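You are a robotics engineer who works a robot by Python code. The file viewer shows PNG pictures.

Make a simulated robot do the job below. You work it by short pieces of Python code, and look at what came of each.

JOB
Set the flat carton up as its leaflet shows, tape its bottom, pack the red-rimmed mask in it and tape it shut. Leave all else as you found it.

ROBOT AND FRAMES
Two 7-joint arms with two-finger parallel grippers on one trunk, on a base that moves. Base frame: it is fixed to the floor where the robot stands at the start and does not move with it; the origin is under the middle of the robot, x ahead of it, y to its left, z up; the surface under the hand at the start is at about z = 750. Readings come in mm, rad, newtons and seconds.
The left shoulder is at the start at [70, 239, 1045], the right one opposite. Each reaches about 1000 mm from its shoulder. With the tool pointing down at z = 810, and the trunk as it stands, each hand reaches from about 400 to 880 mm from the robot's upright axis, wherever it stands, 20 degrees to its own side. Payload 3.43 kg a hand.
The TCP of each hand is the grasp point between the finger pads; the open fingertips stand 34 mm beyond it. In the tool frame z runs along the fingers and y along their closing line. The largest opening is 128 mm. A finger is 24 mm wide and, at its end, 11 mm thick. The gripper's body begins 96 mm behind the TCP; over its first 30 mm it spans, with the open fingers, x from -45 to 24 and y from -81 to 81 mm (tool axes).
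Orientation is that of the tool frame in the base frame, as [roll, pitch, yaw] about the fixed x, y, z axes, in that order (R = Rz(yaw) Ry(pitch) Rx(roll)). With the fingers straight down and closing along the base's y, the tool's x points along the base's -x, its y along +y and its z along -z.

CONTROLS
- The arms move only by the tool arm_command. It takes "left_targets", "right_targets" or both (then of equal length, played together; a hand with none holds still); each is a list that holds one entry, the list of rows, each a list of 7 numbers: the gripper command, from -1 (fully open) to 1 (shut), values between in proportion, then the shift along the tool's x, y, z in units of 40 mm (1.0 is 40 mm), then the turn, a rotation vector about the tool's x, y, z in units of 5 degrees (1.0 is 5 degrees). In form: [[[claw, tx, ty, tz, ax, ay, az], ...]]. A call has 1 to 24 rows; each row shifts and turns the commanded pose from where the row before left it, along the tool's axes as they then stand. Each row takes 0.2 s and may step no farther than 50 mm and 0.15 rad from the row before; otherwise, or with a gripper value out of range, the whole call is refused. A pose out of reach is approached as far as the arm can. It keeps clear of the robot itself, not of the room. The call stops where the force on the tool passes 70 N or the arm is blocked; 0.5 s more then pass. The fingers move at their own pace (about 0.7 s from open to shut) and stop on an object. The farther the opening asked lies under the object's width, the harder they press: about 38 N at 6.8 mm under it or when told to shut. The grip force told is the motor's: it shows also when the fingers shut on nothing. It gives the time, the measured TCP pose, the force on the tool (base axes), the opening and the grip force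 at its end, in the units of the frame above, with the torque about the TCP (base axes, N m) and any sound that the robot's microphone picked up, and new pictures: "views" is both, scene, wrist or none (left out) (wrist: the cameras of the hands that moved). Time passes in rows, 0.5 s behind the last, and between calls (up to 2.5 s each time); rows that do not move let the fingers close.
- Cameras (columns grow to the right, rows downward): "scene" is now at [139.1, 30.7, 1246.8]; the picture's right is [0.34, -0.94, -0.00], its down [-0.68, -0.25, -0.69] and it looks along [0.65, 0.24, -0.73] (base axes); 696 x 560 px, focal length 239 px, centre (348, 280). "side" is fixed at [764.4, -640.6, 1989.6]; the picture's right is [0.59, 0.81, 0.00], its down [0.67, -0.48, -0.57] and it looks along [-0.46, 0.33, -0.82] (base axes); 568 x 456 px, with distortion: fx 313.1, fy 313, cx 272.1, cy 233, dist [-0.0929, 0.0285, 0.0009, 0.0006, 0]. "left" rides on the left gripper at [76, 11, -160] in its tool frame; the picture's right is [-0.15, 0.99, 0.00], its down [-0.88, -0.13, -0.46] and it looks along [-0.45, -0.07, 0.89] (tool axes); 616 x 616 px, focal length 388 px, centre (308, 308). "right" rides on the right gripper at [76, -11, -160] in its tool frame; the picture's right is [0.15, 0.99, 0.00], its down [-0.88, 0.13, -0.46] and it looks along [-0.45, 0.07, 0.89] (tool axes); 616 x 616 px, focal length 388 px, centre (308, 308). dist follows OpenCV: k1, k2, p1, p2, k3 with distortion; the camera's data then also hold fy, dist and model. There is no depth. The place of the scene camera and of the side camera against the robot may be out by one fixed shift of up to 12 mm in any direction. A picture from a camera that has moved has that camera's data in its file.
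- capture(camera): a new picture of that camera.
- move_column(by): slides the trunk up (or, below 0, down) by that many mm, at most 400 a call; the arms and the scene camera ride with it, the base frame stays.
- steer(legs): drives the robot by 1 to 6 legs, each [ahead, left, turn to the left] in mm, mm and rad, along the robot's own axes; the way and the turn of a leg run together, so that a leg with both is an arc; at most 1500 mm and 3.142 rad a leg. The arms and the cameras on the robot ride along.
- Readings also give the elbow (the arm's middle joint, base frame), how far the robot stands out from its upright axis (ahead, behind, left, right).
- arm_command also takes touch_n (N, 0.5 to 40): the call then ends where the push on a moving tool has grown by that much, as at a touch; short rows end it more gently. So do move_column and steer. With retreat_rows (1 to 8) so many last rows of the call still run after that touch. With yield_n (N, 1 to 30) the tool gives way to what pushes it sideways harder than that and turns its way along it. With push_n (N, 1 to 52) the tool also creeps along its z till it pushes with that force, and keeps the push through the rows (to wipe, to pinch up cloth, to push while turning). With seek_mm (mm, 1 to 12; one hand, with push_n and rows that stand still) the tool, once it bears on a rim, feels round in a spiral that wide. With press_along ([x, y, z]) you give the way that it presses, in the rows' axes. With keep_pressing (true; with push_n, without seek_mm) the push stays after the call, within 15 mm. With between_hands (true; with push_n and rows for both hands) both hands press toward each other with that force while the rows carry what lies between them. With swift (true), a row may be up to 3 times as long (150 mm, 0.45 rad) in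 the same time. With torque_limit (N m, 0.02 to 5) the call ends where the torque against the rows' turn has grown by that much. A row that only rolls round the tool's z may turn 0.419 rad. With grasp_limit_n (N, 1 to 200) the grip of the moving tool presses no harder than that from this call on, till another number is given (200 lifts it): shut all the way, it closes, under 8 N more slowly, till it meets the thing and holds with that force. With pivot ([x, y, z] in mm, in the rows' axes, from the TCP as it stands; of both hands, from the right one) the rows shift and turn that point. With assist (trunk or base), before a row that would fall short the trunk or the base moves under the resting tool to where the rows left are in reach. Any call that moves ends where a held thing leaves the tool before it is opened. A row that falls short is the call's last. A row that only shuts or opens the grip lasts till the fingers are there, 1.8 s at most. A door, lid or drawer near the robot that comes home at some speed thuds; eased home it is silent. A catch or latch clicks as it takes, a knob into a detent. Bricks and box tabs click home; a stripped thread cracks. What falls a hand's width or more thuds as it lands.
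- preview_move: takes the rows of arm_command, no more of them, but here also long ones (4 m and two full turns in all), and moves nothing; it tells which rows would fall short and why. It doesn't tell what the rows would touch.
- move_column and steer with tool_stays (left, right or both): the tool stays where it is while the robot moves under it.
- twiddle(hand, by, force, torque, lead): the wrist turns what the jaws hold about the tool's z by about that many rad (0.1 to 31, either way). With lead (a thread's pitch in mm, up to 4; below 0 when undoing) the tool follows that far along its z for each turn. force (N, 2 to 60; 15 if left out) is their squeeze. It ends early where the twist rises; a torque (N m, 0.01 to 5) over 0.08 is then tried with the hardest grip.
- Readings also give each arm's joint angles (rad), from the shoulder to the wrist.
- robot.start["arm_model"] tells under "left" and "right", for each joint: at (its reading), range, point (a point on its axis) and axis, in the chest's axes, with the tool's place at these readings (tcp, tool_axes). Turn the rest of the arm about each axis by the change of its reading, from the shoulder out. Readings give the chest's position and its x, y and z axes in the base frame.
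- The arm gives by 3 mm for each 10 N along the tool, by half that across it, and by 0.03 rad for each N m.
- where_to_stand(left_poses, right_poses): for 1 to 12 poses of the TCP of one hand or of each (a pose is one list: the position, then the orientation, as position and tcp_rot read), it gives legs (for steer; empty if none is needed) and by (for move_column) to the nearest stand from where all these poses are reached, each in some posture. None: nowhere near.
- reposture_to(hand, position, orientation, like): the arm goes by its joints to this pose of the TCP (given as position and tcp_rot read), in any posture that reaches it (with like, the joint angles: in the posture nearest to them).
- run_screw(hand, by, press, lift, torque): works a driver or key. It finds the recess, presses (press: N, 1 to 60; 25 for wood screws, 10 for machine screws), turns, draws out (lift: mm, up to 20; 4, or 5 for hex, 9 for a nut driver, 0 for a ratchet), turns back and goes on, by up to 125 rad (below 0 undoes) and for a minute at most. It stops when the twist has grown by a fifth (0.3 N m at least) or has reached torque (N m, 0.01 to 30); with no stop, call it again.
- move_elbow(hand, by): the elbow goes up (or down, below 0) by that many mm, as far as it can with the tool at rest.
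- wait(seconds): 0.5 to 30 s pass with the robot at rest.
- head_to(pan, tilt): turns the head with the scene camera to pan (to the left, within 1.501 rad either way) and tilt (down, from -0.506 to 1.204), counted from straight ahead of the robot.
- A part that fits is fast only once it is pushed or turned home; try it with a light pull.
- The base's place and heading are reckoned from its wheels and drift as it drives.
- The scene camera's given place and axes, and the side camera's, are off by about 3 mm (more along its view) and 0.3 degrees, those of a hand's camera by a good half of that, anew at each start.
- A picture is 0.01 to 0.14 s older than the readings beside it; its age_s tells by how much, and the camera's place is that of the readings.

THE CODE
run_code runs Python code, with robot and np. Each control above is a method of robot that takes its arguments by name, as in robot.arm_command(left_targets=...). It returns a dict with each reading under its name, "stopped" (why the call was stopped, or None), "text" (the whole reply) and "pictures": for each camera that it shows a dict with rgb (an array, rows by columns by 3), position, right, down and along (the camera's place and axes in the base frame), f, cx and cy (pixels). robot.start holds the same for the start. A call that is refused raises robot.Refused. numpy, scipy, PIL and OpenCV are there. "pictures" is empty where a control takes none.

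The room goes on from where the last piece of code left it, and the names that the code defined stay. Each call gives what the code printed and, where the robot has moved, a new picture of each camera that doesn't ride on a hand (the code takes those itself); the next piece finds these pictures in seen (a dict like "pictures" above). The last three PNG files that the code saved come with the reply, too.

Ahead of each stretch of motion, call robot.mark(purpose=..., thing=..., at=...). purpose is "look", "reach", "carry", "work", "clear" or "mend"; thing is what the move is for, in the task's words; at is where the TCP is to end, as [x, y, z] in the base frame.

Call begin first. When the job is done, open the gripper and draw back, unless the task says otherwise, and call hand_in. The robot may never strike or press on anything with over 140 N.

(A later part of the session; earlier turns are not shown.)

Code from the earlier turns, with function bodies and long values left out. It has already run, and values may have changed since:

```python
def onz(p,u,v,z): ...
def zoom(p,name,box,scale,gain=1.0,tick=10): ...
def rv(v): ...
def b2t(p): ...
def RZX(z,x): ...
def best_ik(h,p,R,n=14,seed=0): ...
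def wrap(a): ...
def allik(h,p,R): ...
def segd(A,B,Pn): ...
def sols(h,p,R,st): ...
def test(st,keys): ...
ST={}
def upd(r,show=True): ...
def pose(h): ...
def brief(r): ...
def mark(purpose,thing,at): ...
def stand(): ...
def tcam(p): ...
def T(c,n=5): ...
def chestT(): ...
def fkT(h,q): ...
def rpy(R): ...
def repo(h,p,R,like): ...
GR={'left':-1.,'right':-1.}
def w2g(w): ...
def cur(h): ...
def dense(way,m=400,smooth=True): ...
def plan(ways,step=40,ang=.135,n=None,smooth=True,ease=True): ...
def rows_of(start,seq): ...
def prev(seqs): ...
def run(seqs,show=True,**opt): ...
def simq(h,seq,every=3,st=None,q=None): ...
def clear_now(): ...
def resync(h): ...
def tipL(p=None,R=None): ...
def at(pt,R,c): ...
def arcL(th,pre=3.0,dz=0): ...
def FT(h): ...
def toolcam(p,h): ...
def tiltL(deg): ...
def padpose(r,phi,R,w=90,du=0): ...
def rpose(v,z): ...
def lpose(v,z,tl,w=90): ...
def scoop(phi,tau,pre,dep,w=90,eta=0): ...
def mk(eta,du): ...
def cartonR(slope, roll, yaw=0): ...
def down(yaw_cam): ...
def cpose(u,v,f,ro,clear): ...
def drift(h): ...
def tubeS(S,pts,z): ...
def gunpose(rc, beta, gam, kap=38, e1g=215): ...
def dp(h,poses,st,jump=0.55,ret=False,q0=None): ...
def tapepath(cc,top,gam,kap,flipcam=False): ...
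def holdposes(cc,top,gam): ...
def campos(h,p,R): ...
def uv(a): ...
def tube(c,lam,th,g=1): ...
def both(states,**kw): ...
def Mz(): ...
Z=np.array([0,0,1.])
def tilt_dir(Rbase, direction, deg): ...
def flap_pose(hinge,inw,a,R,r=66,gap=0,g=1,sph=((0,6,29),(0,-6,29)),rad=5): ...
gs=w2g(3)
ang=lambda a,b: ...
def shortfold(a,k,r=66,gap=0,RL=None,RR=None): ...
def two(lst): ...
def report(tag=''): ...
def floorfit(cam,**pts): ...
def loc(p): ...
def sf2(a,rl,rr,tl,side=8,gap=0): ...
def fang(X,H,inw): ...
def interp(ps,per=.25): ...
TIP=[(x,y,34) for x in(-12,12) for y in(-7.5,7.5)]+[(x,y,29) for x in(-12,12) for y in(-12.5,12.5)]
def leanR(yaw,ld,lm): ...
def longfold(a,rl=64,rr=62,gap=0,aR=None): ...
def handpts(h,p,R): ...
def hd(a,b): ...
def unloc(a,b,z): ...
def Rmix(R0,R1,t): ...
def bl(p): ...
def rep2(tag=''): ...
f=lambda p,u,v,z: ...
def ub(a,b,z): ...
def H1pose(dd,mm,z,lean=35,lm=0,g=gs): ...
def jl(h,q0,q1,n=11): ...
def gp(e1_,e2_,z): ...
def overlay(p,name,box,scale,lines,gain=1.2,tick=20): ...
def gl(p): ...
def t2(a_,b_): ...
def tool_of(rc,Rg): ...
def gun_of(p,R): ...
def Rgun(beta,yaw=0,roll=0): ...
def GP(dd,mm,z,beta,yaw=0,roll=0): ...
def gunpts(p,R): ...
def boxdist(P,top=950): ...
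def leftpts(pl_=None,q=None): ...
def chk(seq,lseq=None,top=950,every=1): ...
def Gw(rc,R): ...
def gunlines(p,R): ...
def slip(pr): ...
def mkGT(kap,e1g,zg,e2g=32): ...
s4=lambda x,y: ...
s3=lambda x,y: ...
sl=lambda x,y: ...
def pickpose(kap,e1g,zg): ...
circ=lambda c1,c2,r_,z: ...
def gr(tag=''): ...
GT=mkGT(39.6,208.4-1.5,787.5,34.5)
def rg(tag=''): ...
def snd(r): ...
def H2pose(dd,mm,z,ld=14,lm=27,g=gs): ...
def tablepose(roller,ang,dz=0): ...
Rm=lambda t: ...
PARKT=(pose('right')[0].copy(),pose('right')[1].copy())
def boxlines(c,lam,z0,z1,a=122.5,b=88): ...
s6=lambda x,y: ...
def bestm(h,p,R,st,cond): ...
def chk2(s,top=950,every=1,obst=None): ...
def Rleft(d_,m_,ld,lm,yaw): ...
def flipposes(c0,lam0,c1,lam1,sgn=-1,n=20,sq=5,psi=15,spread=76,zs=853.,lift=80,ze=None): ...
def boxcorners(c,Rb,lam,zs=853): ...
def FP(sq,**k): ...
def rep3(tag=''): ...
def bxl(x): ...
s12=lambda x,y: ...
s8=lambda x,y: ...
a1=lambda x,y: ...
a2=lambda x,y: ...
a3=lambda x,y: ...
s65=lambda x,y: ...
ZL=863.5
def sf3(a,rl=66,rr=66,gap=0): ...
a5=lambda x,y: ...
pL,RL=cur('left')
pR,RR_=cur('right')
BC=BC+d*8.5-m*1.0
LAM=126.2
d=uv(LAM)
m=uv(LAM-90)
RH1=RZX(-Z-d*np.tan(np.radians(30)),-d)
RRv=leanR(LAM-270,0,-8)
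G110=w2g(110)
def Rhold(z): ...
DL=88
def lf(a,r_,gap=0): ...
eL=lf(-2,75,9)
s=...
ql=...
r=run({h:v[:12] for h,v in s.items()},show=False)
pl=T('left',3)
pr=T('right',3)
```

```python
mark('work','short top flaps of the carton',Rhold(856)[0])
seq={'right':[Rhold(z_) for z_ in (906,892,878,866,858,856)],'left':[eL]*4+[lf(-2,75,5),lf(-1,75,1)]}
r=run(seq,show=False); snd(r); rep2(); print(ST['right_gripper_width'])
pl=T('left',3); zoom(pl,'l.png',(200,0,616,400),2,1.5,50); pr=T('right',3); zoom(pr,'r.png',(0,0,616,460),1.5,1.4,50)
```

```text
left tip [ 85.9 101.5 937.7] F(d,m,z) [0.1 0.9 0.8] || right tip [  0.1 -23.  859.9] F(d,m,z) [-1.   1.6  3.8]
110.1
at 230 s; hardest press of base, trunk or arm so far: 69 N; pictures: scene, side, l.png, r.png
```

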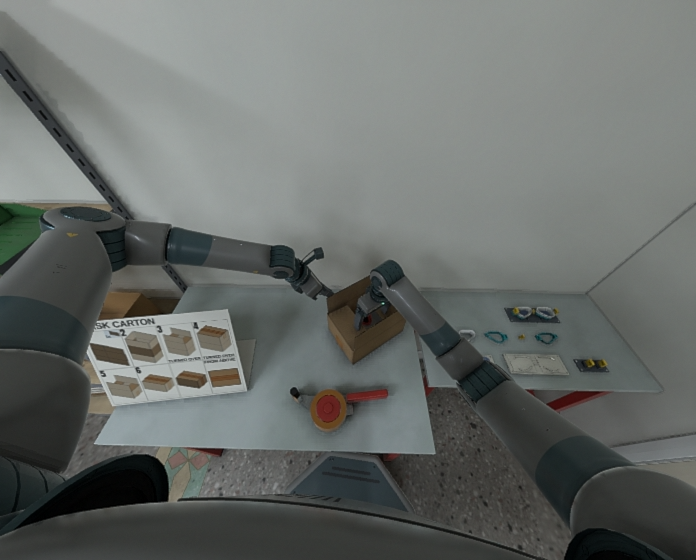

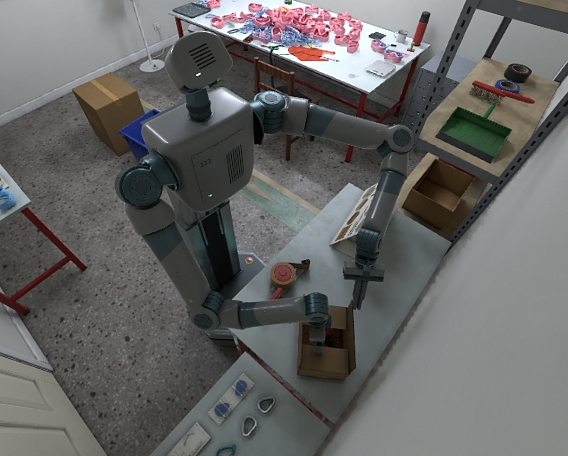

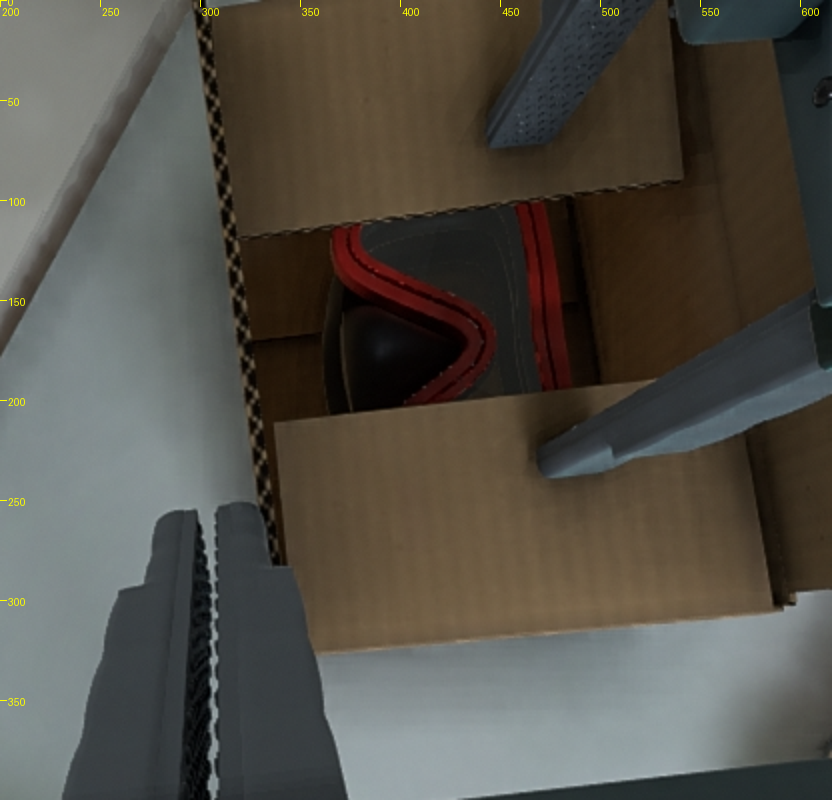

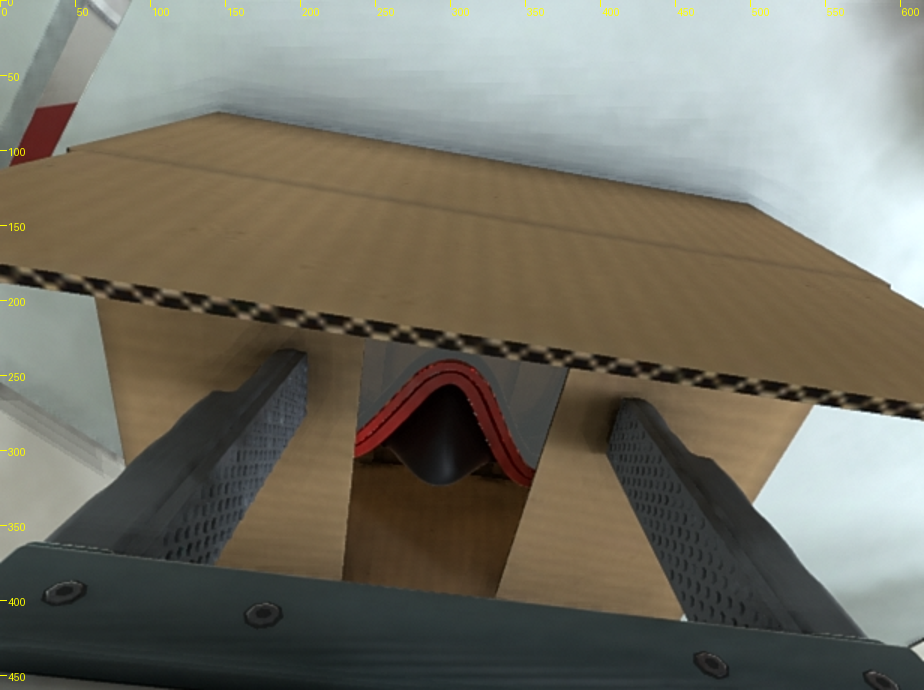

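```python
mark('work','long top flaps of the carton',lf(90,60)[0])
r=run({'left':[lf(a_,r_) for a_,r_ in ((5,73),(13,69),(22,65),(31,62),(40,59),(49,57),(57,56.5))]},show=False); snd(r); rep2()
r=run({'left':[lf(a_,r_) for a_,r_ in ((64,57),(72,58),(80,59),(87,60),(93,61))]},show=False); snd(r); rep2(); print(ST['left_joint angles']); clear_now()
pl=T('left',3); zoom(pl,'l.png',(0,0,616,460),1.5,1.5,50); pr=T('right',3); zoom(pr,'r.png',(0,0,616,460),1.5,1.4,50)
```

```text
left tip [ 86.8  43.  905.6] F(d,m,z) [-0.6  2.2  5.7] || right tip [  0.7 -24.2 858.5] F(d,m,z) [-0.5 -0.5  3.8]
 left tip [ 88.4  22.6 872.6] F(d,m,z) [-0.3  3.6  3.8] || right tip [  1.3 -25.1 858. ] F(d,m,z) [ 1.1 -2.   3.3]
[1.241, 0.637, -1.93, 1.89, -2.459, 0.744, 0.813]
leaflet clearance left 201.0 150.0
at 233 s; hardest press of base, trunk or arm so far: 69 N; pictures: scene, side, l.png, r.png
```

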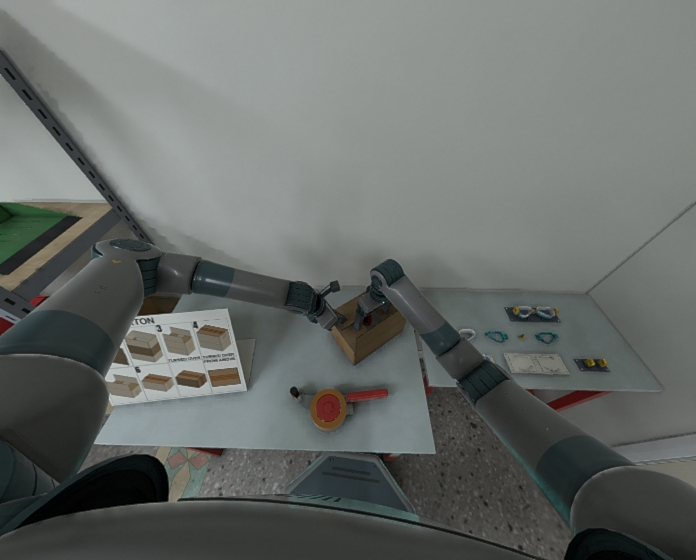

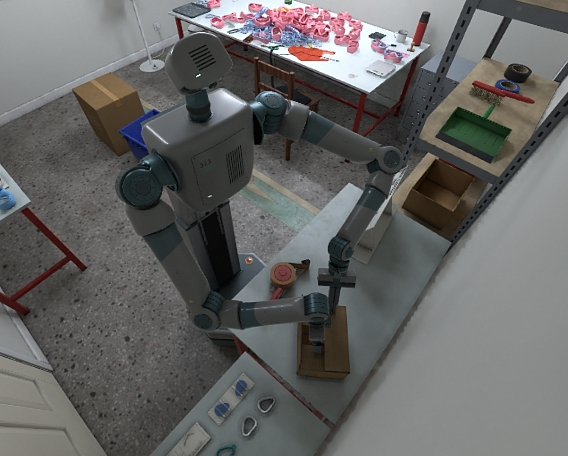

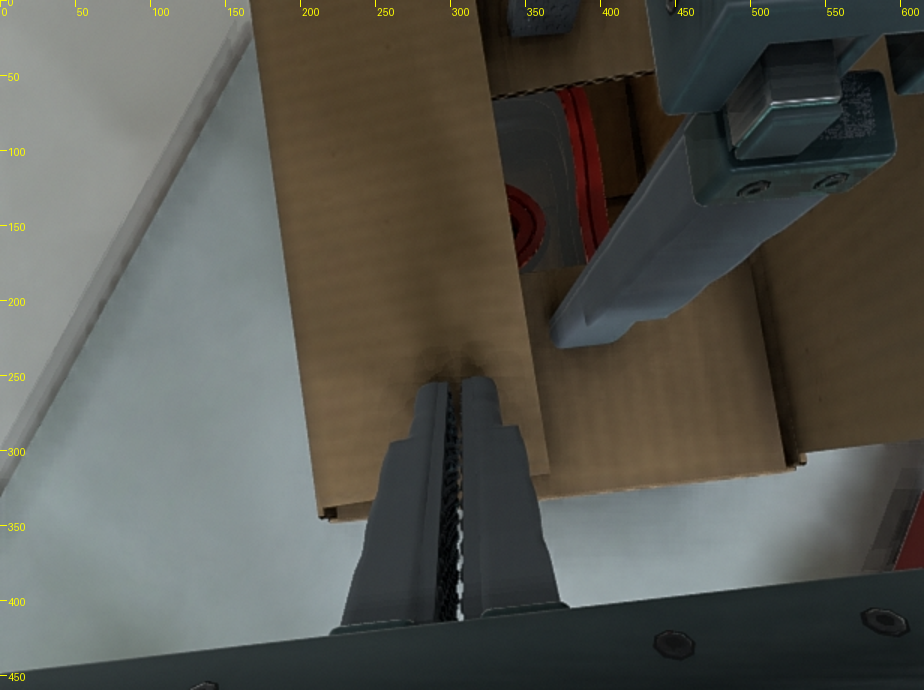

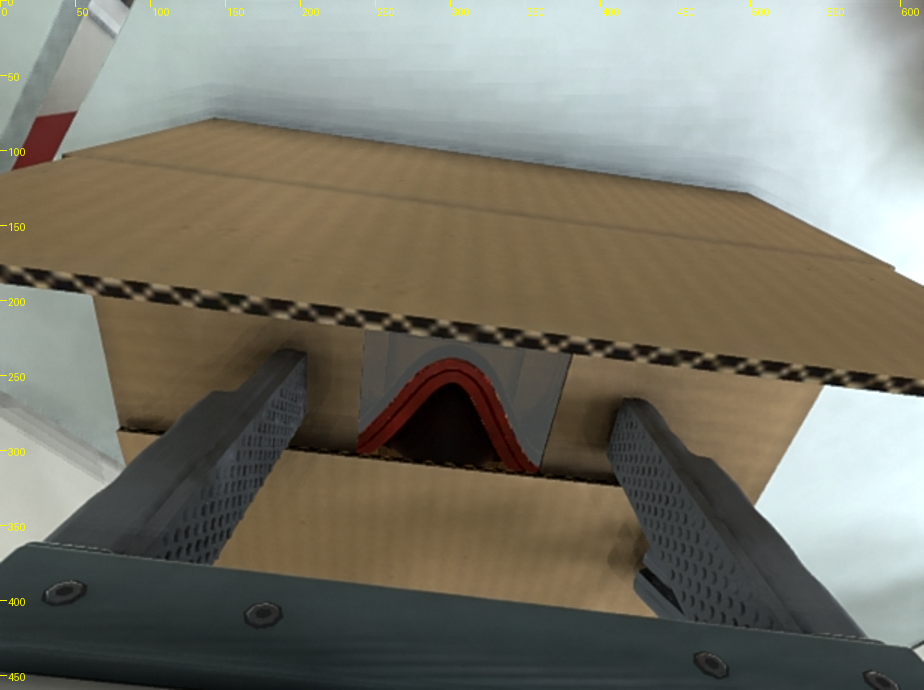

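```python
print('near top',[bl(onz(pr,*a5(x,y),948)).tolist() for x,y in[(2,274),(920,386)]],'near bottom',[bl(onz(pr,*a5(x,y),750.5)).tolist() for x,y in[(213,119),(748,194)]],'crease',[bl(onz(pr,*a5(x,y),863.5)).tolist() for x,y in[(62,156),(893,267)]])
print('far flap tip',[bl(onz(pr,*a5(x,y),865)).tolist() for x,y in[(118,431),(618,485)]],[bl(onz(pl,*a5(x,y),865)).tolist() for x,y in[(476,2),(549,472)]])
print('far hinge',[bl(onz(pl,*a5(x,y),864)).tolist() for x,y in[(250,2),(318,518)]],'near corner',bl(onz(pl,*a5(806,462),863)))
```

```text
near top [[-80.1, -86.6, 948.0], [72.3, -90.2, 948.0]] near bottom [[-119.3, -87.2, 750.5], [119.6, -92.4, 750.5]] crease [[-118.6, -87.1, 863.5], [118.7, -92.6, 863.5]]
far flap tip [[-119.5, 1.2, 865.0], [62.4, -3.5, 865.0]] [[-67.6, -0.4, 865.0], [113.8, -3.9, 865.0]]
far hinge [[-86.3, 87.9, 864.0], [119.9, 83.4, 864.0]] near corner [121.8 -93.8 863. ]
at 233 s; hardest press of base, trunk or arm so far: 69 N; pictures: none, as the robot has not moved
```

```python
pL,RL=cur('left'); pR,RR_=cur('right')
BC=BC-d*1.5-m*1.9; LAM=127.45; d=uv(LAM); m=uv(LAM-90); print(BC)
RRn=leanR(LAM-270,-22,-14); DR=28
def rf(a,r_,gap=0): return flap_pose(ub(DR,-84.5,ZL),m,a,RRn,r_,gap,gs,TIP,0)
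eR=rf(-2,74,9)
s=plan({'right':[(pR+Z*70-d*4,RR_,w2g(100)),(ub(-5,-45,1003),Rmix(RR_,RRn,.4),w2g(55)),(eR[0]+Z*38-m*2-d*6,RRn,w2g(12)),eR]},step=30)
hl=(pL-Z*6+m*1.5,RL,gs)
s['left']=[(pL-Z*3+m*1,RL,gs)]+[hl]*(len(s['right'])-1)
for a_,b_ in zip(s['left'],s['right']): print(bl(b_[0]+b_[1][:,2]*34),round((1-b_[2])*64),hd(a_,b_))
prev(s); q_=simq('right',s['right'],3)
for a_,r_ in ((0,74),(45,60),(92,60)): x=rf(a_,r_); print(bl(x[0]),hd(hl,x)); q_=simq('right',[x],1,q=q_)
mark('reach','long top flaps of the carton',eR[0])
r=run(s,show=False); snd(r); rep2()
pl=T('left',3); zoom(pl,'l.png',(0,0,616,460),1.5,1.5,50); pr=T('right',3); zoom(pr,'r.png',(0,0,616,460),1.5,1.4,50)
```

```text
[389.5 188.2   0. ]
[  1.2 -21.3 870.9] 108 21
[ -0.4 -21.  900.8] 104 16
[ -1.9 -22.4 930.7] 96 18
[ -1.1 -29.9 959.6] 73 35
[  3.  -52.6 970.3] 46 63
[ 11.  -81.5 971. ] 33 85
[  20.9 -109.9  972. ] 17 112
[  26.6 -112.5  949.1] 6 108
[  28.9 -111.   934.3] 3 103
rows 9 | every row is in reach
   0 [368. 173. 905.] [0.66, 0.14, -0.82, 1.53, 0.56, -1.73, 0.11] m0.27 E [  89.  -58. 1063.] W [ 342.  154. 1138.] cl238 
   3 [364. 163. 993.] [0.73, 0.18, -0.74, 1.66, 0.74, -1.89, 0.17] m0.12 E [ 112.  -79. 1088.] W [ 346.  124. 1225.] cl263 
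   6 [ 291.  124. 1003.] [0.59, 0.34, -0.59, 1.87, 1.04, -1.86, 0.18] m0.15 E [  54. -145. 1063.] W [ 298.   29. 1219.] cl238 
   8 [285. 129. 965.] [0.53, 0.34, -0.6, 1.82, 1.02, -1.78, 0.12] m0.22 E [  34. -143. 1049.] W [ 295.   28. 1178.] cl224 
[  16.5 -107.2  966. ] 92
   0 [294. 136. 966.] [0.55, 0.33, -0.61, 1.79, 1.01, -1.77, 0.12] m0.23 E [  43. -137. 1052.] W [ 305.   35. 1179.] cl227 
[ 16.5 -58.7 943.9] 50
   0 [333. 166. 944.] [0.62, 0.26, -0.68, 1.62, 0.98, -1.69, 0.06] m0.31 E [  70. -110. 1061.] W [ 343.   65. 1157.] cl236 
[ 16.5 -31.2 900.9] 52
   0 [355. 182. 901.] [0.63, 0.21, -0.72, 1.45, 0.95, -1.59, -0.02] m0.42 E [  78.  -89. 1060.] W [ 365.   82. 1114.] cl235 
 left tip [ 89.2  27.8 870.9] F(d,m,z) [ 3.4  0.4 12.4] || right tip [  30.6 -110.6  936.3] F(d,m,z) [0.1 0.1 0.5]
at 237 s; hardest press of base, trunk or arm so far: 69 N; pictures: scene, side, l.png, r.png
```

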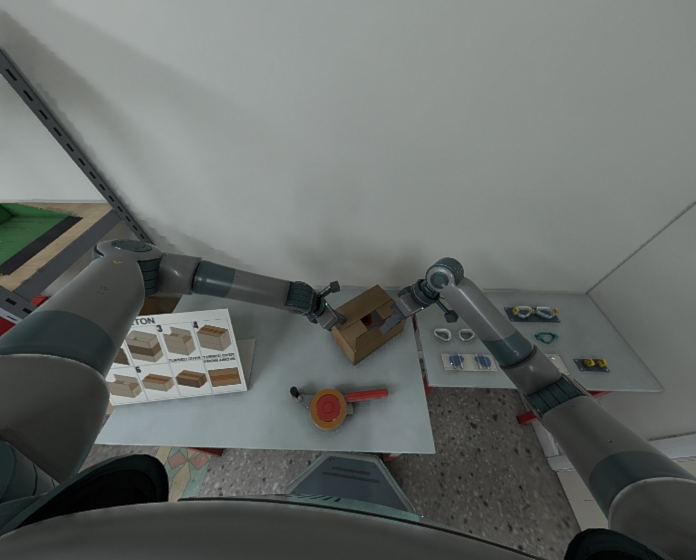

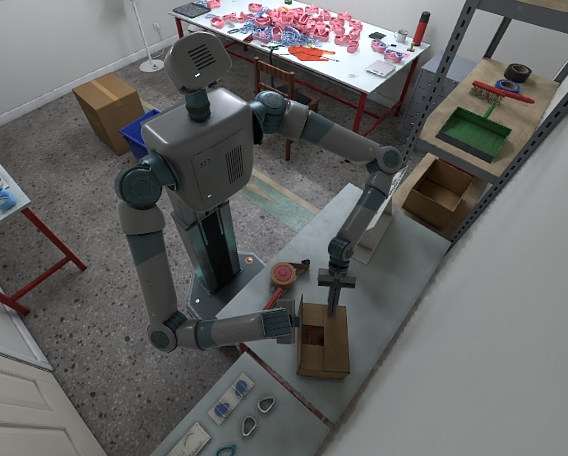

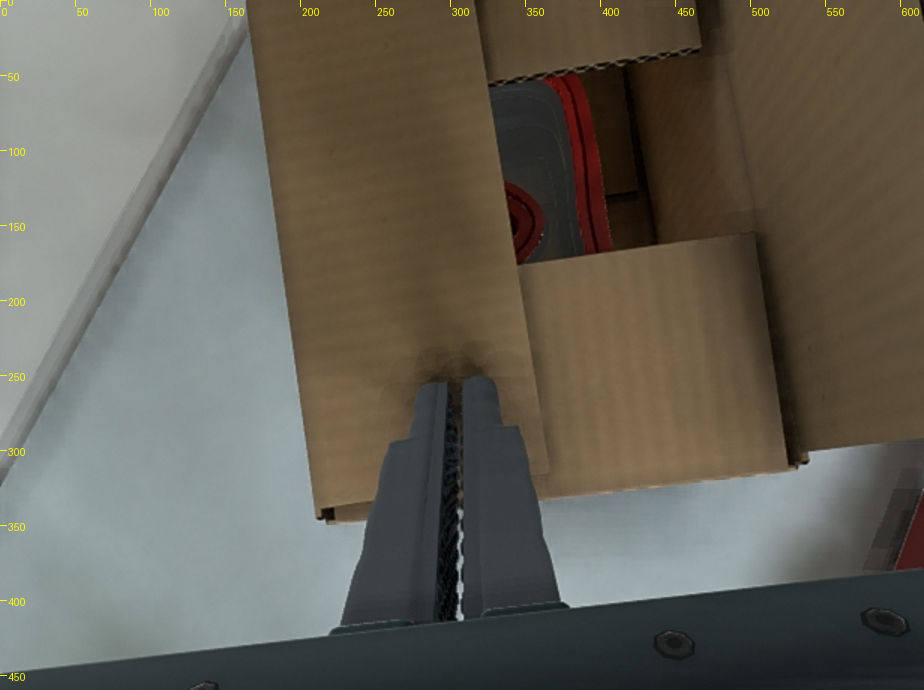

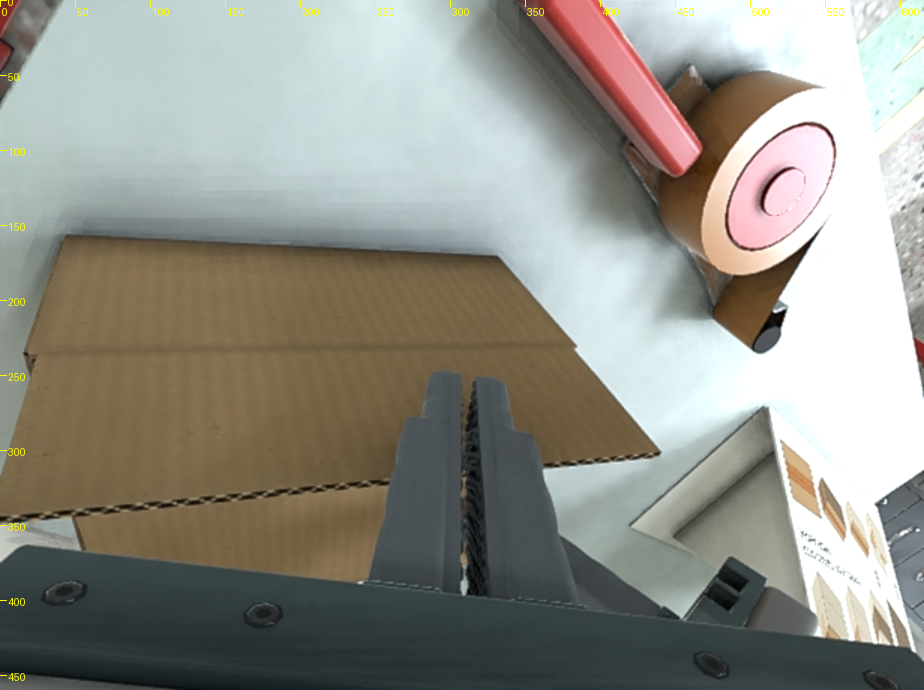

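```python
mark('work','long top flaps of the carton',rf(95,60)[0])
seq=[rf(-1,74,1)]+[rf(a_,r_) for a_,r_ in ((6,72),(15,68),(25,64),(35,61),(45,59),(55,58),(65,58),(75,58.5),(84,59),(91,59.5),(96,60))]
r=run({'right':seq},show=False); snd(r); rep2()
p,R=pose('right');print([bl(p+R@np.array(t,float)).tolist() for t in TIP])
pl=T('left',3); zoom(pl,'l.png',(0,0,616,460),1.5,1.5,50); pr=T('right',3); zoom(pr,'r.png',(0,0,616,460),1.5,1.4,50)
```

```text
left tip [ 87.3  27.5 870.1] F(d,m,z) [ 2.6  2.2 12.3] || right tip [ 27.9 -23.6 870.7] F(d,m,z) [-1.3 -6.2  6.8]
[[20.4, -11.6, 870.7], [34.3, -12.3, 876.1], [21.4, -35.0, 865.3], [35.3, -35.6, 870.8], [13.9, -12.5, 873.4], [37.2, -13.6, 882.4], [14.9, -35.9, 868.1], [38.2, -37.0, 877.1]]
at 239 s; hardest press of base, trunk or arm so far: 69 N; pictures: scene, side, l.png, r.png
```

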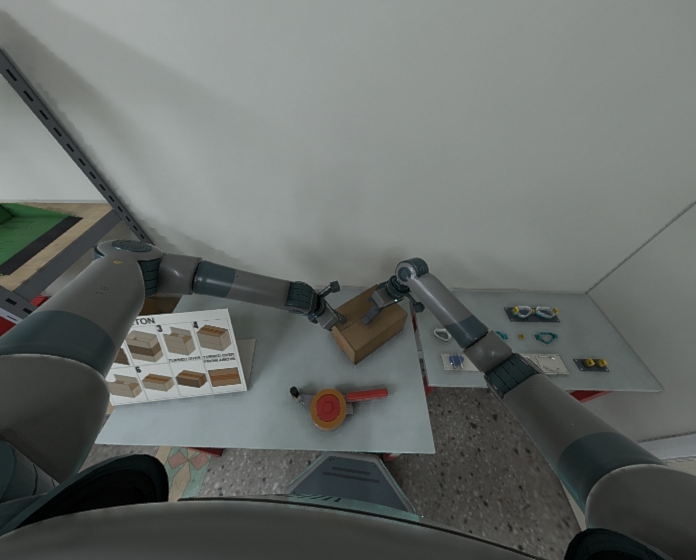

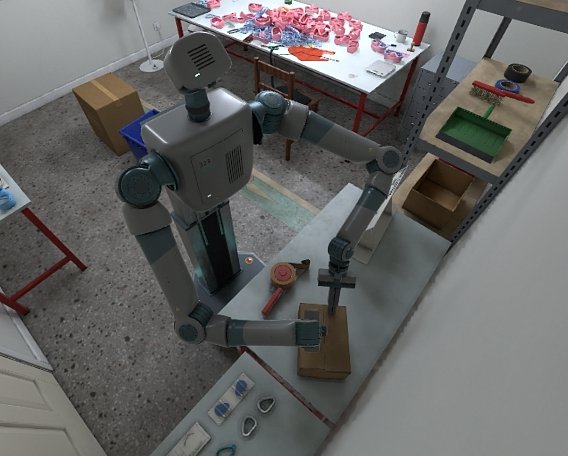

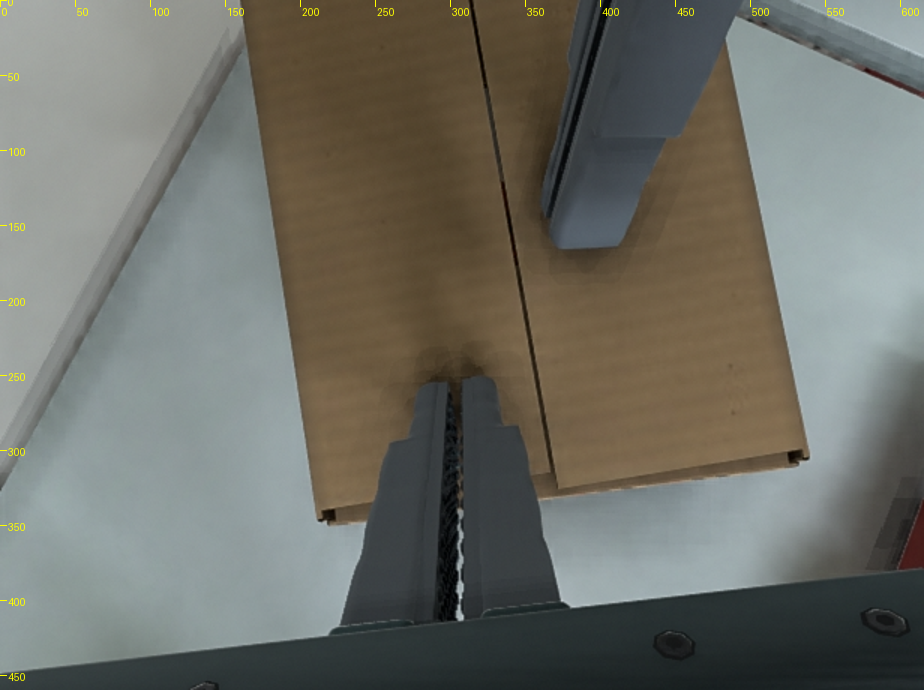

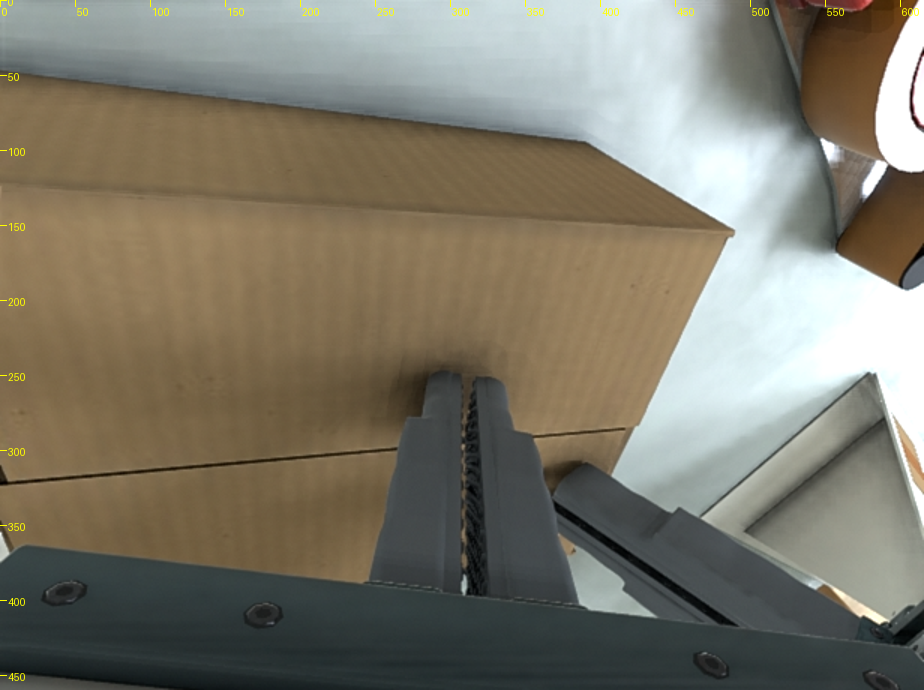

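```python
print('seam',[bl(onz(pl,*a5(x,y),864.5)).tolist() for x,y in[(471,2),(553,472)]],[bl(onz(pr,*a5(x,y),864.5)).tolist() for x,y in[(8,484),(625,429)]])
pL,RL=cur('left'); pR,RR_=cur('right'); e0=bl(pL+RL@np.array([-12,0,34.])); print(e0)
rr=(pR-Z*4-m*3.5,RR_,gs); G48=w2g(48)
seq={'left':[H1pose(e0[0],e0[1],862,30),H1pose(e0[0],e0[1],864.5,30)]+[H1pose(e0[0],e0[1]*(1-t)+0.5*t,864.5,30,g=w2g(3+45*t)) for t in (.2,.4,.6,.8,1,1)]}
seq['right']=[rr]*8
mark('work','long top flaps of the carton',seq['left'][-1][0])
r=run(seq,show=False); snd(r); rep2(); print(ST['left_gripper_width'],ST['left_joint angles'])
pl=T('left',3); zoom(pl,'l.png',(0,0,616,460),1.5,1.5,50)
```

```text
seam [[-63.7, 1.9, 864.5], [116.0, -0.9, 864.5]] [[-112.9, 2.6, 864.5], [112.9, -0.8, 864.5]]
[ 98.1  28.5 857.7]
 left tip [ 87.4  -1.3 872.7] F(d,m,z) [0.5 2.3 2.9] || right tip [ 29.3 -24.6 868.9] F(d,m,z) [-0.1 -1.6 10.5]
48.4 [1.19, 0.614, -1.888, 1.937, -2.524, 0.831, 0.887]
at 241 s; hardest press of base, trunk or arm so far: 69 N; pictures: scene, side, l.png
```

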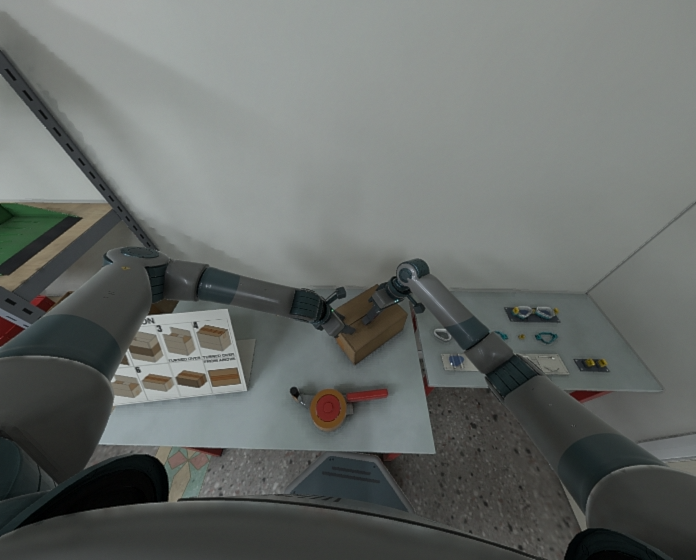

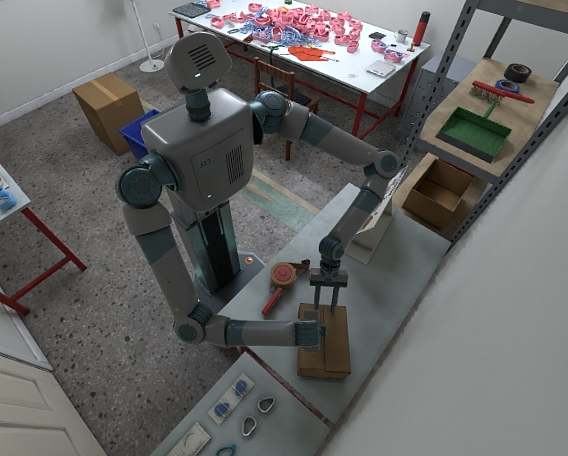

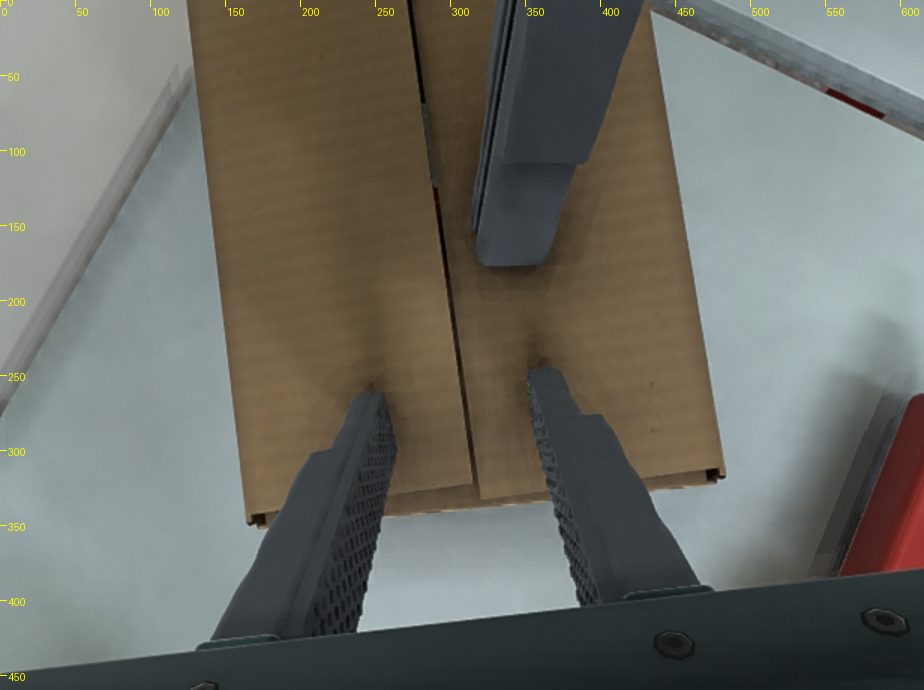

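```python
pR,RR_=cur('right')
o_,Rg_=gun_of(*PARKT); GUN={'roller':np.array([o_[0],o_[1],778.]),'ang':np.degrees(np.arctan2(Rg_[1,0],Rg_[0,0]))}; print(GUN)
pk,Rk=pickpose(40,207,787.5); G46=w2g(48)
s=plan({'right':[(pR+Z*42-d*10-m*10,RR_,gs),(np.array([250,150,945.]),Rmix(RR_,Rk,.45),w2g(25)),(pk-Rk[:,2]*95+Z*15,Rmix(RR_,Rk,.93),G46),(pk-Rk[:,2]*50,Rk,G46)]},step=36,ang=.14)
hold=H1pose(e0[0],0.5,854.5,30,g=G48)
s={'right':[(pR+Z*3,RR_,gs)]+s['right']}
s['left']=[H1pose(e0[0],0.5,858,30,g=G48)]+[hold]*(len(s['right'])-1)
chk2(s,top=866,every=2); prev(s); simq('right',s['right'],4)
```

```text
{'roller': array([137.3, 424.9, 778. ]), 'ang': np.float64(-82.01720416516137)}
0 L [326. 272. 893.] box -5 umax 374 leaf 203 | R [352. 180. 896.] box -5 gun 196 zmin 861 | hands 53
2 L [326. 272. 890.] box -8 umax 374 leaf 203 | R [349. 165. 936.] box 35 gun 211 zmin 901 | hands 48
4 L [326. 272. 890.] box -8 umax 374 leaf 203 | R [329. 157. 941.] box 41 gun 197 zmin 907 | hands 61
6 L [326. 272. 890.] box -8 umax 374 leaf 203 | R [295. 152. 944.] box 44 gun 169 zmin 910 | hands 67
8 L [326. 272. 890.] box -8 umax 374 leaf 203 | R [259. 150. 945.] box 56 gun 146 zmin 910 | hands 78
10 L [326. 272. 890.] box -8 umax 374 leaf 203 | R [226. 150. 942.] box 66 gun 129 zmin 906 | hands 87
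12 L [326. 272. 890.] box -8 umax 374 leaf 203 | R [189. 151. 928.] box 79 gun 101 zmin 892 | hands 101
14 L [326. 272. 890.] box -8 umax 374 leaf 203 | R [157. 152. 904.] box 97 gun 76 zmin 870 | hands 101
16 L [326. 272. 890.] box -8 umax 374 leaf 203 | R [140. 156. 871.] box 107 gun 46 zmin 839 | hands 115
18 L [326. 272. 890.] box -8 umax 374 leaf 203 | R [136. 183. 826.] box 83 gun 3 zmin 795 | hands 118
rows 19 | every row is in reach
   0 [352. 180. 896.] [0.66, 0.25, -0.79, 1.45, 1.0, -1.53, 0.01] m0.48 E [  82. -105. 1069.] W [ 363.   80. 1110.] cl244 
   4 [329. 157. 941.] [0.65, 0.31, -0.74, 1.59, 1.08, -1.65, 0.38] m0.36 E [  75. -131. 1073.] W [ 349.   52. 1152.] cl248 
   8 [259. 150. 945.] [0.53, 0.39, -0.69, 1.79, 1.15, -1.67, 0.99] m0.33 E [  28. -158. 1051.] W [ 290.   32. 1147.] cl226 
   12 [189. 151. 928.] [0.36, 0.45, -0.65, 1.96, 1.16, -1.61, 1.55] m0.40 E [ -38. -178. 1027.] W [ 222.   17. 1119.] cl202 
   16 [140. 156. 871.] [0.17, 0.48, -0.63, 1.97, 1.1, -1.45, 1.98] m0.54 E [-111. -183. 1008.] W [ 164.    8. 1054.] cl564 
   18 [136. 183. 826.] [0.12, 0.41, -0.65, 1.87, 1.02, -1.38, 2.03] m0.63 E [-125. -152.  991.] W [ 157.   33. 1007.] cl532
at 241 s; hardest press of base, trunk or arm so far: 69 N; pictures: scene, side
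```

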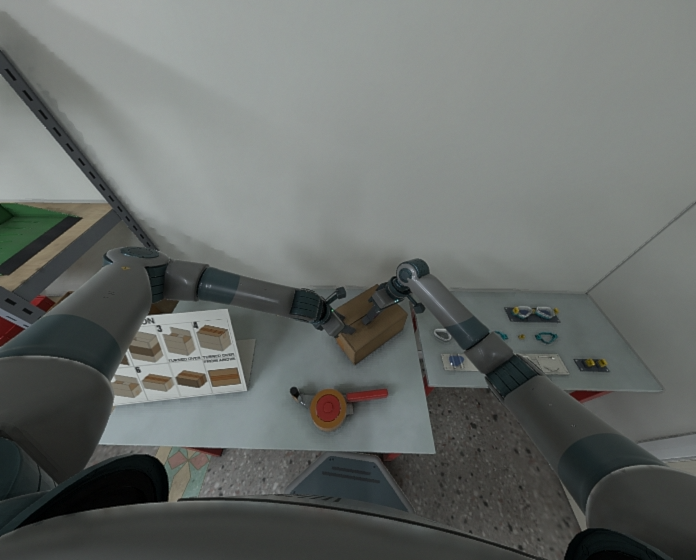

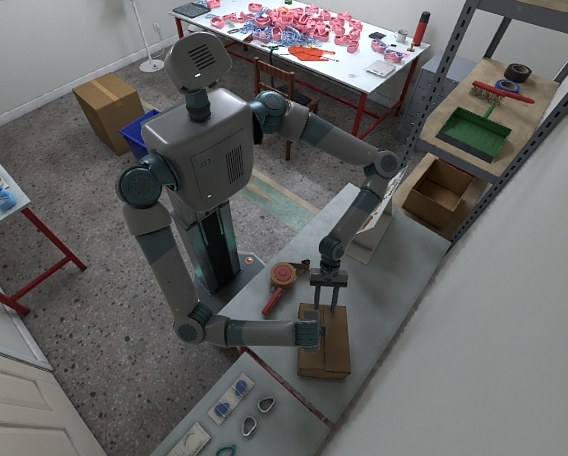

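```python
mark('reach','tape gun',pk)
r=run(s,show=False); snd(r); rep2(); print(ST['right_joint angles'],ST['right_gripper_width'])
pr=T('right',4)
lines=[circ(0,0,12,802),circ(105.5,60.5,54,803),[gp(167,23.5,795),gp(293,23.5,795),gp(293,45.5,795),gp(167,45.5,795),gp(167,23.5,795)]]
overlay(pr,'r.png',(0,0,616,450),1.8,lines,1.1,50); print(gl(pose('right')[0]))
pl=T('left',4); zoom(pl,'l.png',(100,0,520,380),2.4,1.5,20)
pd=T('side',8); zoom(pd,'s2.png',(285,290,365,390),9,1.5,10)
```

```text
left tip [ 88.2  -0.4 868.3] F(d,m,z) [ 2.7  1.5 19.7] || right tip [ 171.3 -193.4  800.2] F(d,m,z) [-0.  -0.6 -0.5]
[0.024, 0.269, -0.452, 1.876, 0.925, -1.546, 1.913] 48.0
[237.4  35.9 826.2]
at 246 s; hardest press of base, trunk or arm so far: 69 N; pictures: scene, side, r.png, l.png, s2.png
```

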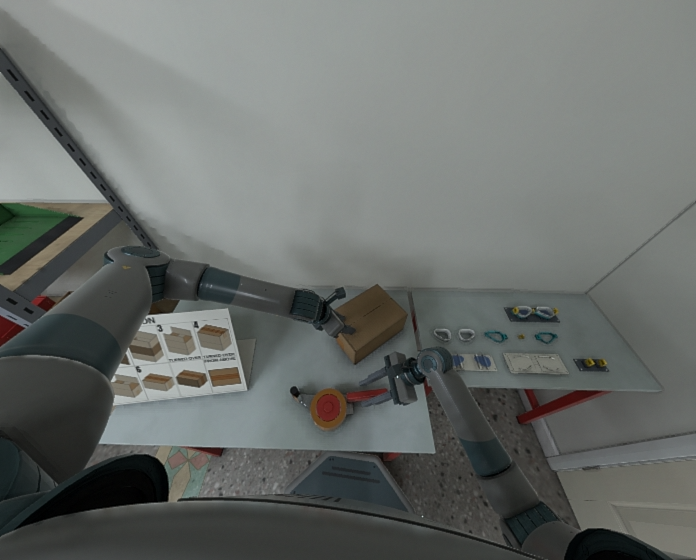

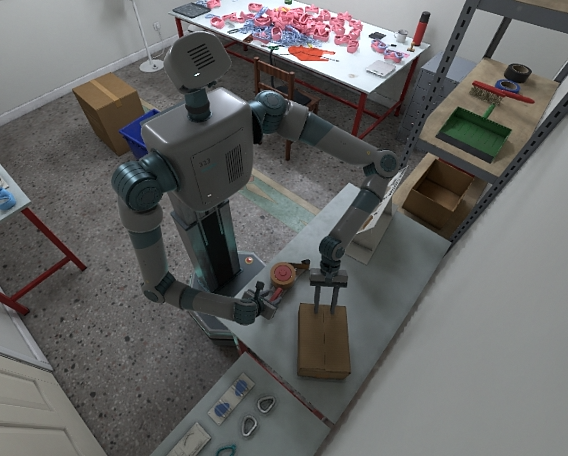

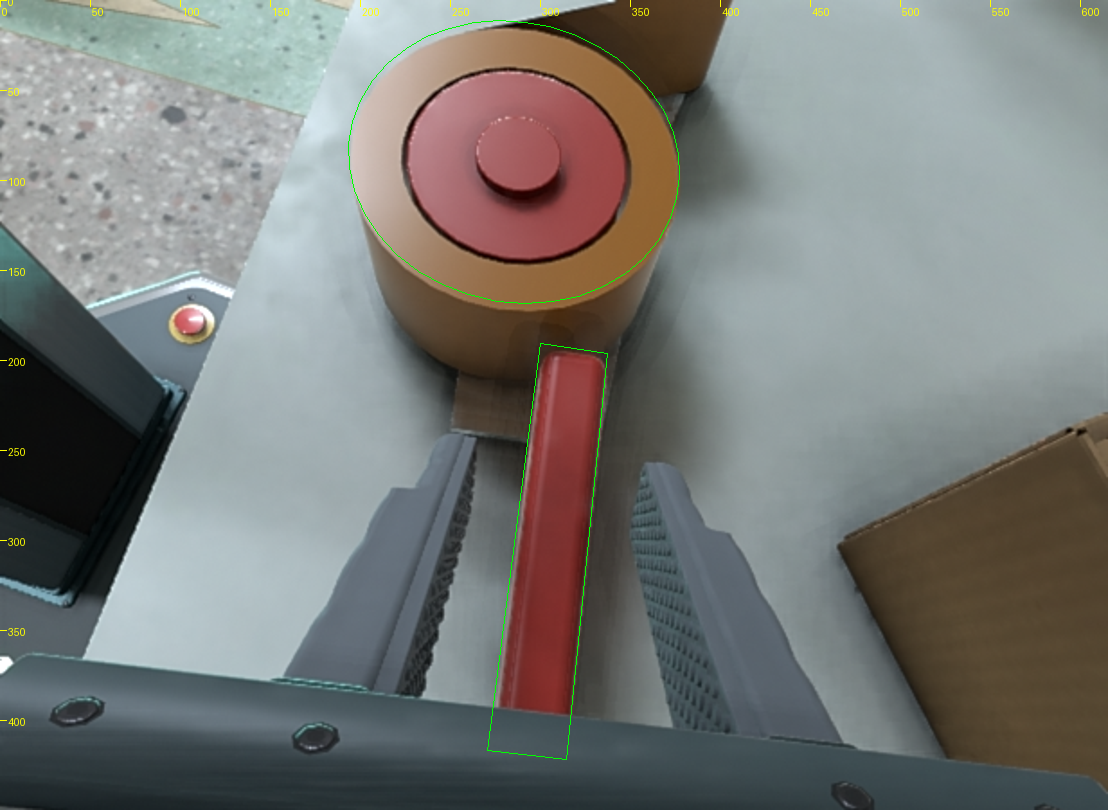

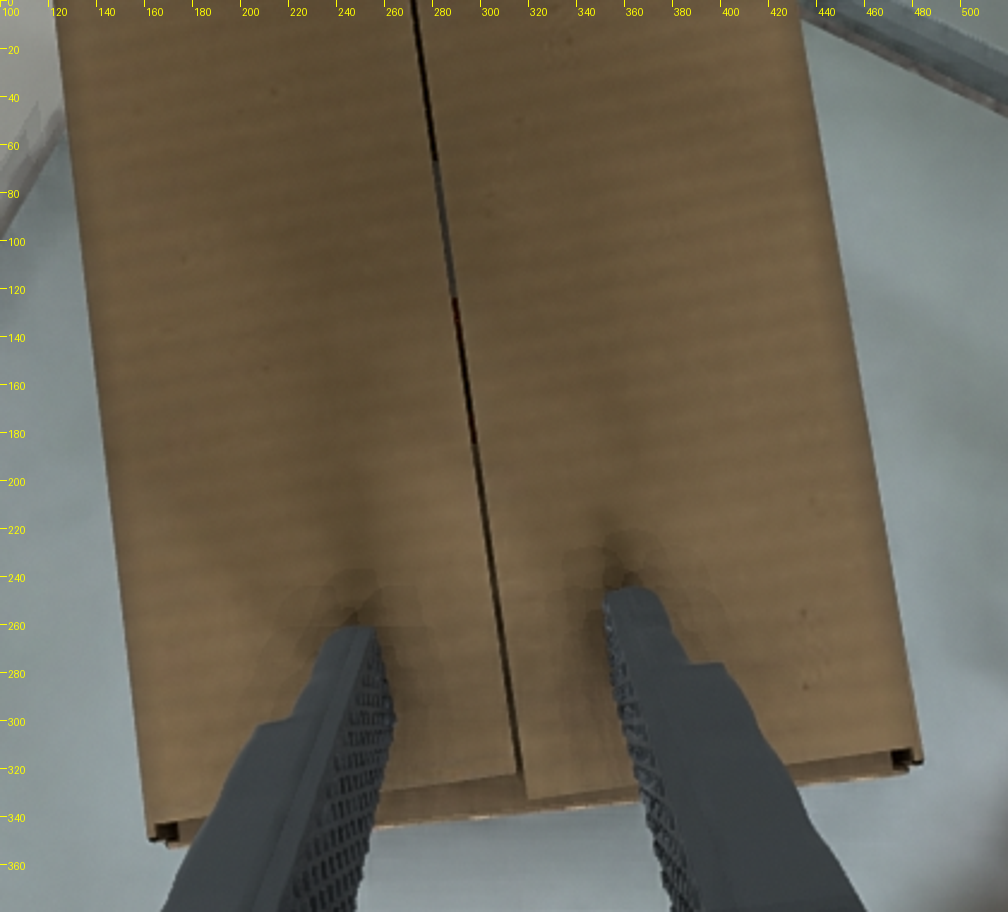

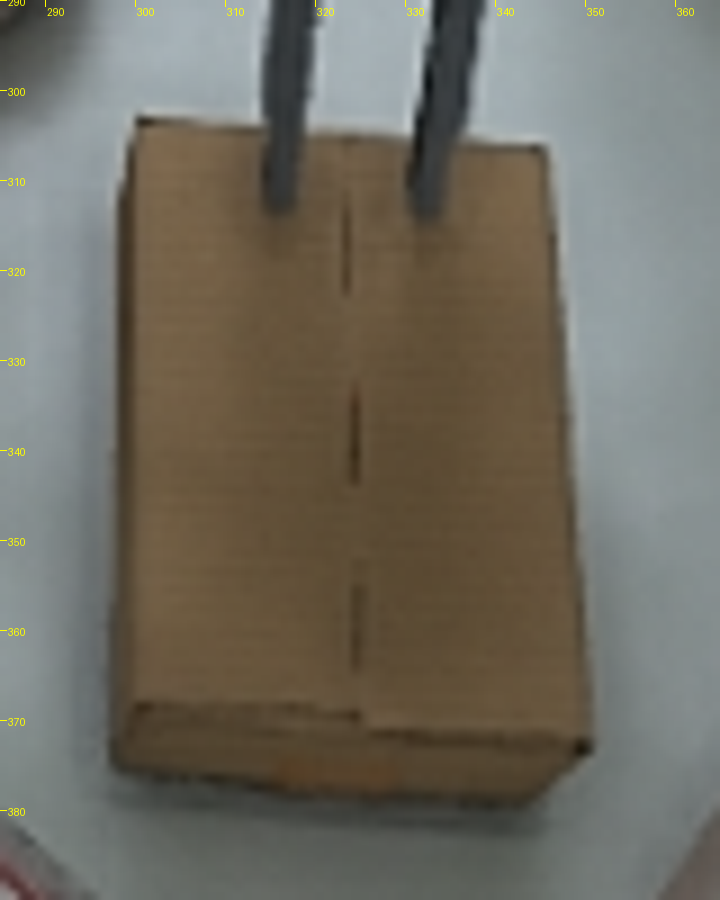

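```python
import inspect
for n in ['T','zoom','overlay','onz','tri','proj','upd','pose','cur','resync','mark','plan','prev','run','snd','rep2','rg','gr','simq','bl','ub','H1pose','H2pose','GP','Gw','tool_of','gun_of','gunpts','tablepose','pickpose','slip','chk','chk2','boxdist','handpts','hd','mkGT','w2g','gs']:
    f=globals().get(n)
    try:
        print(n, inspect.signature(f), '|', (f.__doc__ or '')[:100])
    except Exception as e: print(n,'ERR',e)
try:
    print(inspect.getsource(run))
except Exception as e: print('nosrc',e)
print(BC,LAM,d,m,GR,FT)
print(GT)
print(pk,Rk)
print(cur('right'),cur('left'))
```

```text
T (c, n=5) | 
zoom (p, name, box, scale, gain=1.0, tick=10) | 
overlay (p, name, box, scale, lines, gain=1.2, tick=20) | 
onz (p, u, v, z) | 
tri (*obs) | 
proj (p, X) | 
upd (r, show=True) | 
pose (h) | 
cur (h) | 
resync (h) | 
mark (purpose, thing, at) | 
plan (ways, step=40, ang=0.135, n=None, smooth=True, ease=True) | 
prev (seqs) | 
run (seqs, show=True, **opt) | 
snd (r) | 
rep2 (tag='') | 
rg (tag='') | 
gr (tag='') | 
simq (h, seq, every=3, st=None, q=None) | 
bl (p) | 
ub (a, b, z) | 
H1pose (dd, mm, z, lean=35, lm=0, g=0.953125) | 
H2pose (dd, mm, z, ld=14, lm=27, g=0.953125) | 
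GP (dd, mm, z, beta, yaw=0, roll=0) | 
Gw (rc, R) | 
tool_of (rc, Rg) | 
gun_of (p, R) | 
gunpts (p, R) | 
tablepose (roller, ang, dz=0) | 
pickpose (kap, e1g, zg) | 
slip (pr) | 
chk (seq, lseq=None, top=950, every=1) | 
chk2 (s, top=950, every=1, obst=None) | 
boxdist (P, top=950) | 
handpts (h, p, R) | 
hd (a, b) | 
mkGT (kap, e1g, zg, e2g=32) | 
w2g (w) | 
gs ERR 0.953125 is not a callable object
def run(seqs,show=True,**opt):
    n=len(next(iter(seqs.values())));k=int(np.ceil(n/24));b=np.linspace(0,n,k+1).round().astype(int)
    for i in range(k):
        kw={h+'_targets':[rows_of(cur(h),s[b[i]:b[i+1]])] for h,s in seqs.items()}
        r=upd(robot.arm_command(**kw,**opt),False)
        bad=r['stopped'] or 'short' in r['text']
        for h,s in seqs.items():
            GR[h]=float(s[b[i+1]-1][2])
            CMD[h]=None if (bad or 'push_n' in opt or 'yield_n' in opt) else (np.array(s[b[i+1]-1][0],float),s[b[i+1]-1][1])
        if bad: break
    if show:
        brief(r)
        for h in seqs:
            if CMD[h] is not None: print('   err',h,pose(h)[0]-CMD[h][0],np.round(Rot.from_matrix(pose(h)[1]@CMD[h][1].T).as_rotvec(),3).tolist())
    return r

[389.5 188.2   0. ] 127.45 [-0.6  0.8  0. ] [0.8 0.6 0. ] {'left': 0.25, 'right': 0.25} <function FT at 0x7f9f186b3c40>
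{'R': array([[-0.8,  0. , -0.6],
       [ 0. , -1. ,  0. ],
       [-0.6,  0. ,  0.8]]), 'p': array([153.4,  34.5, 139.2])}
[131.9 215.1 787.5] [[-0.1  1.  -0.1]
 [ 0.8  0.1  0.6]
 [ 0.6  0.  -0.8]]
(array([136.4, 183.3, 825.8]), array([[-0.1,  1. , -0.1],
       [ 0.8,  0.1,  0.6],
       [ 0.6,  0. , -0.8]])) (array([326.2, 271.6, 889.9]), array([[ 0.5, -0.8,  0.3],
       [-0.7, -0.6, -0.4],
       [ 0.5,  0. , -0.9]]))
at 246 s; hardest press of base, trunk or arm so far: 69 N; pictures: none, as the robot has not moved
```

```python
ps=T('scene');pd=T('side');pl=T('left');pr=T('right')
from PIL import Image
def sv(p,name,s=1.5,gain=1.0):
    a=np.clip(np.asarray(p['rgb'],float)*gain,0,255).astype(np.uint8); I=Image.fromarray(a); I.resize((int(I.width*s),int(I.height*s)),Image.BICUBIC).save(name)
sv(ps,'s.png');sv(pd,'d.png',2);sv(pl,'l.png')
```

```text
at 246 s; hardest press of base, trunk or arm so far: 69 N; pictures: s.png, d.png, l.png
```

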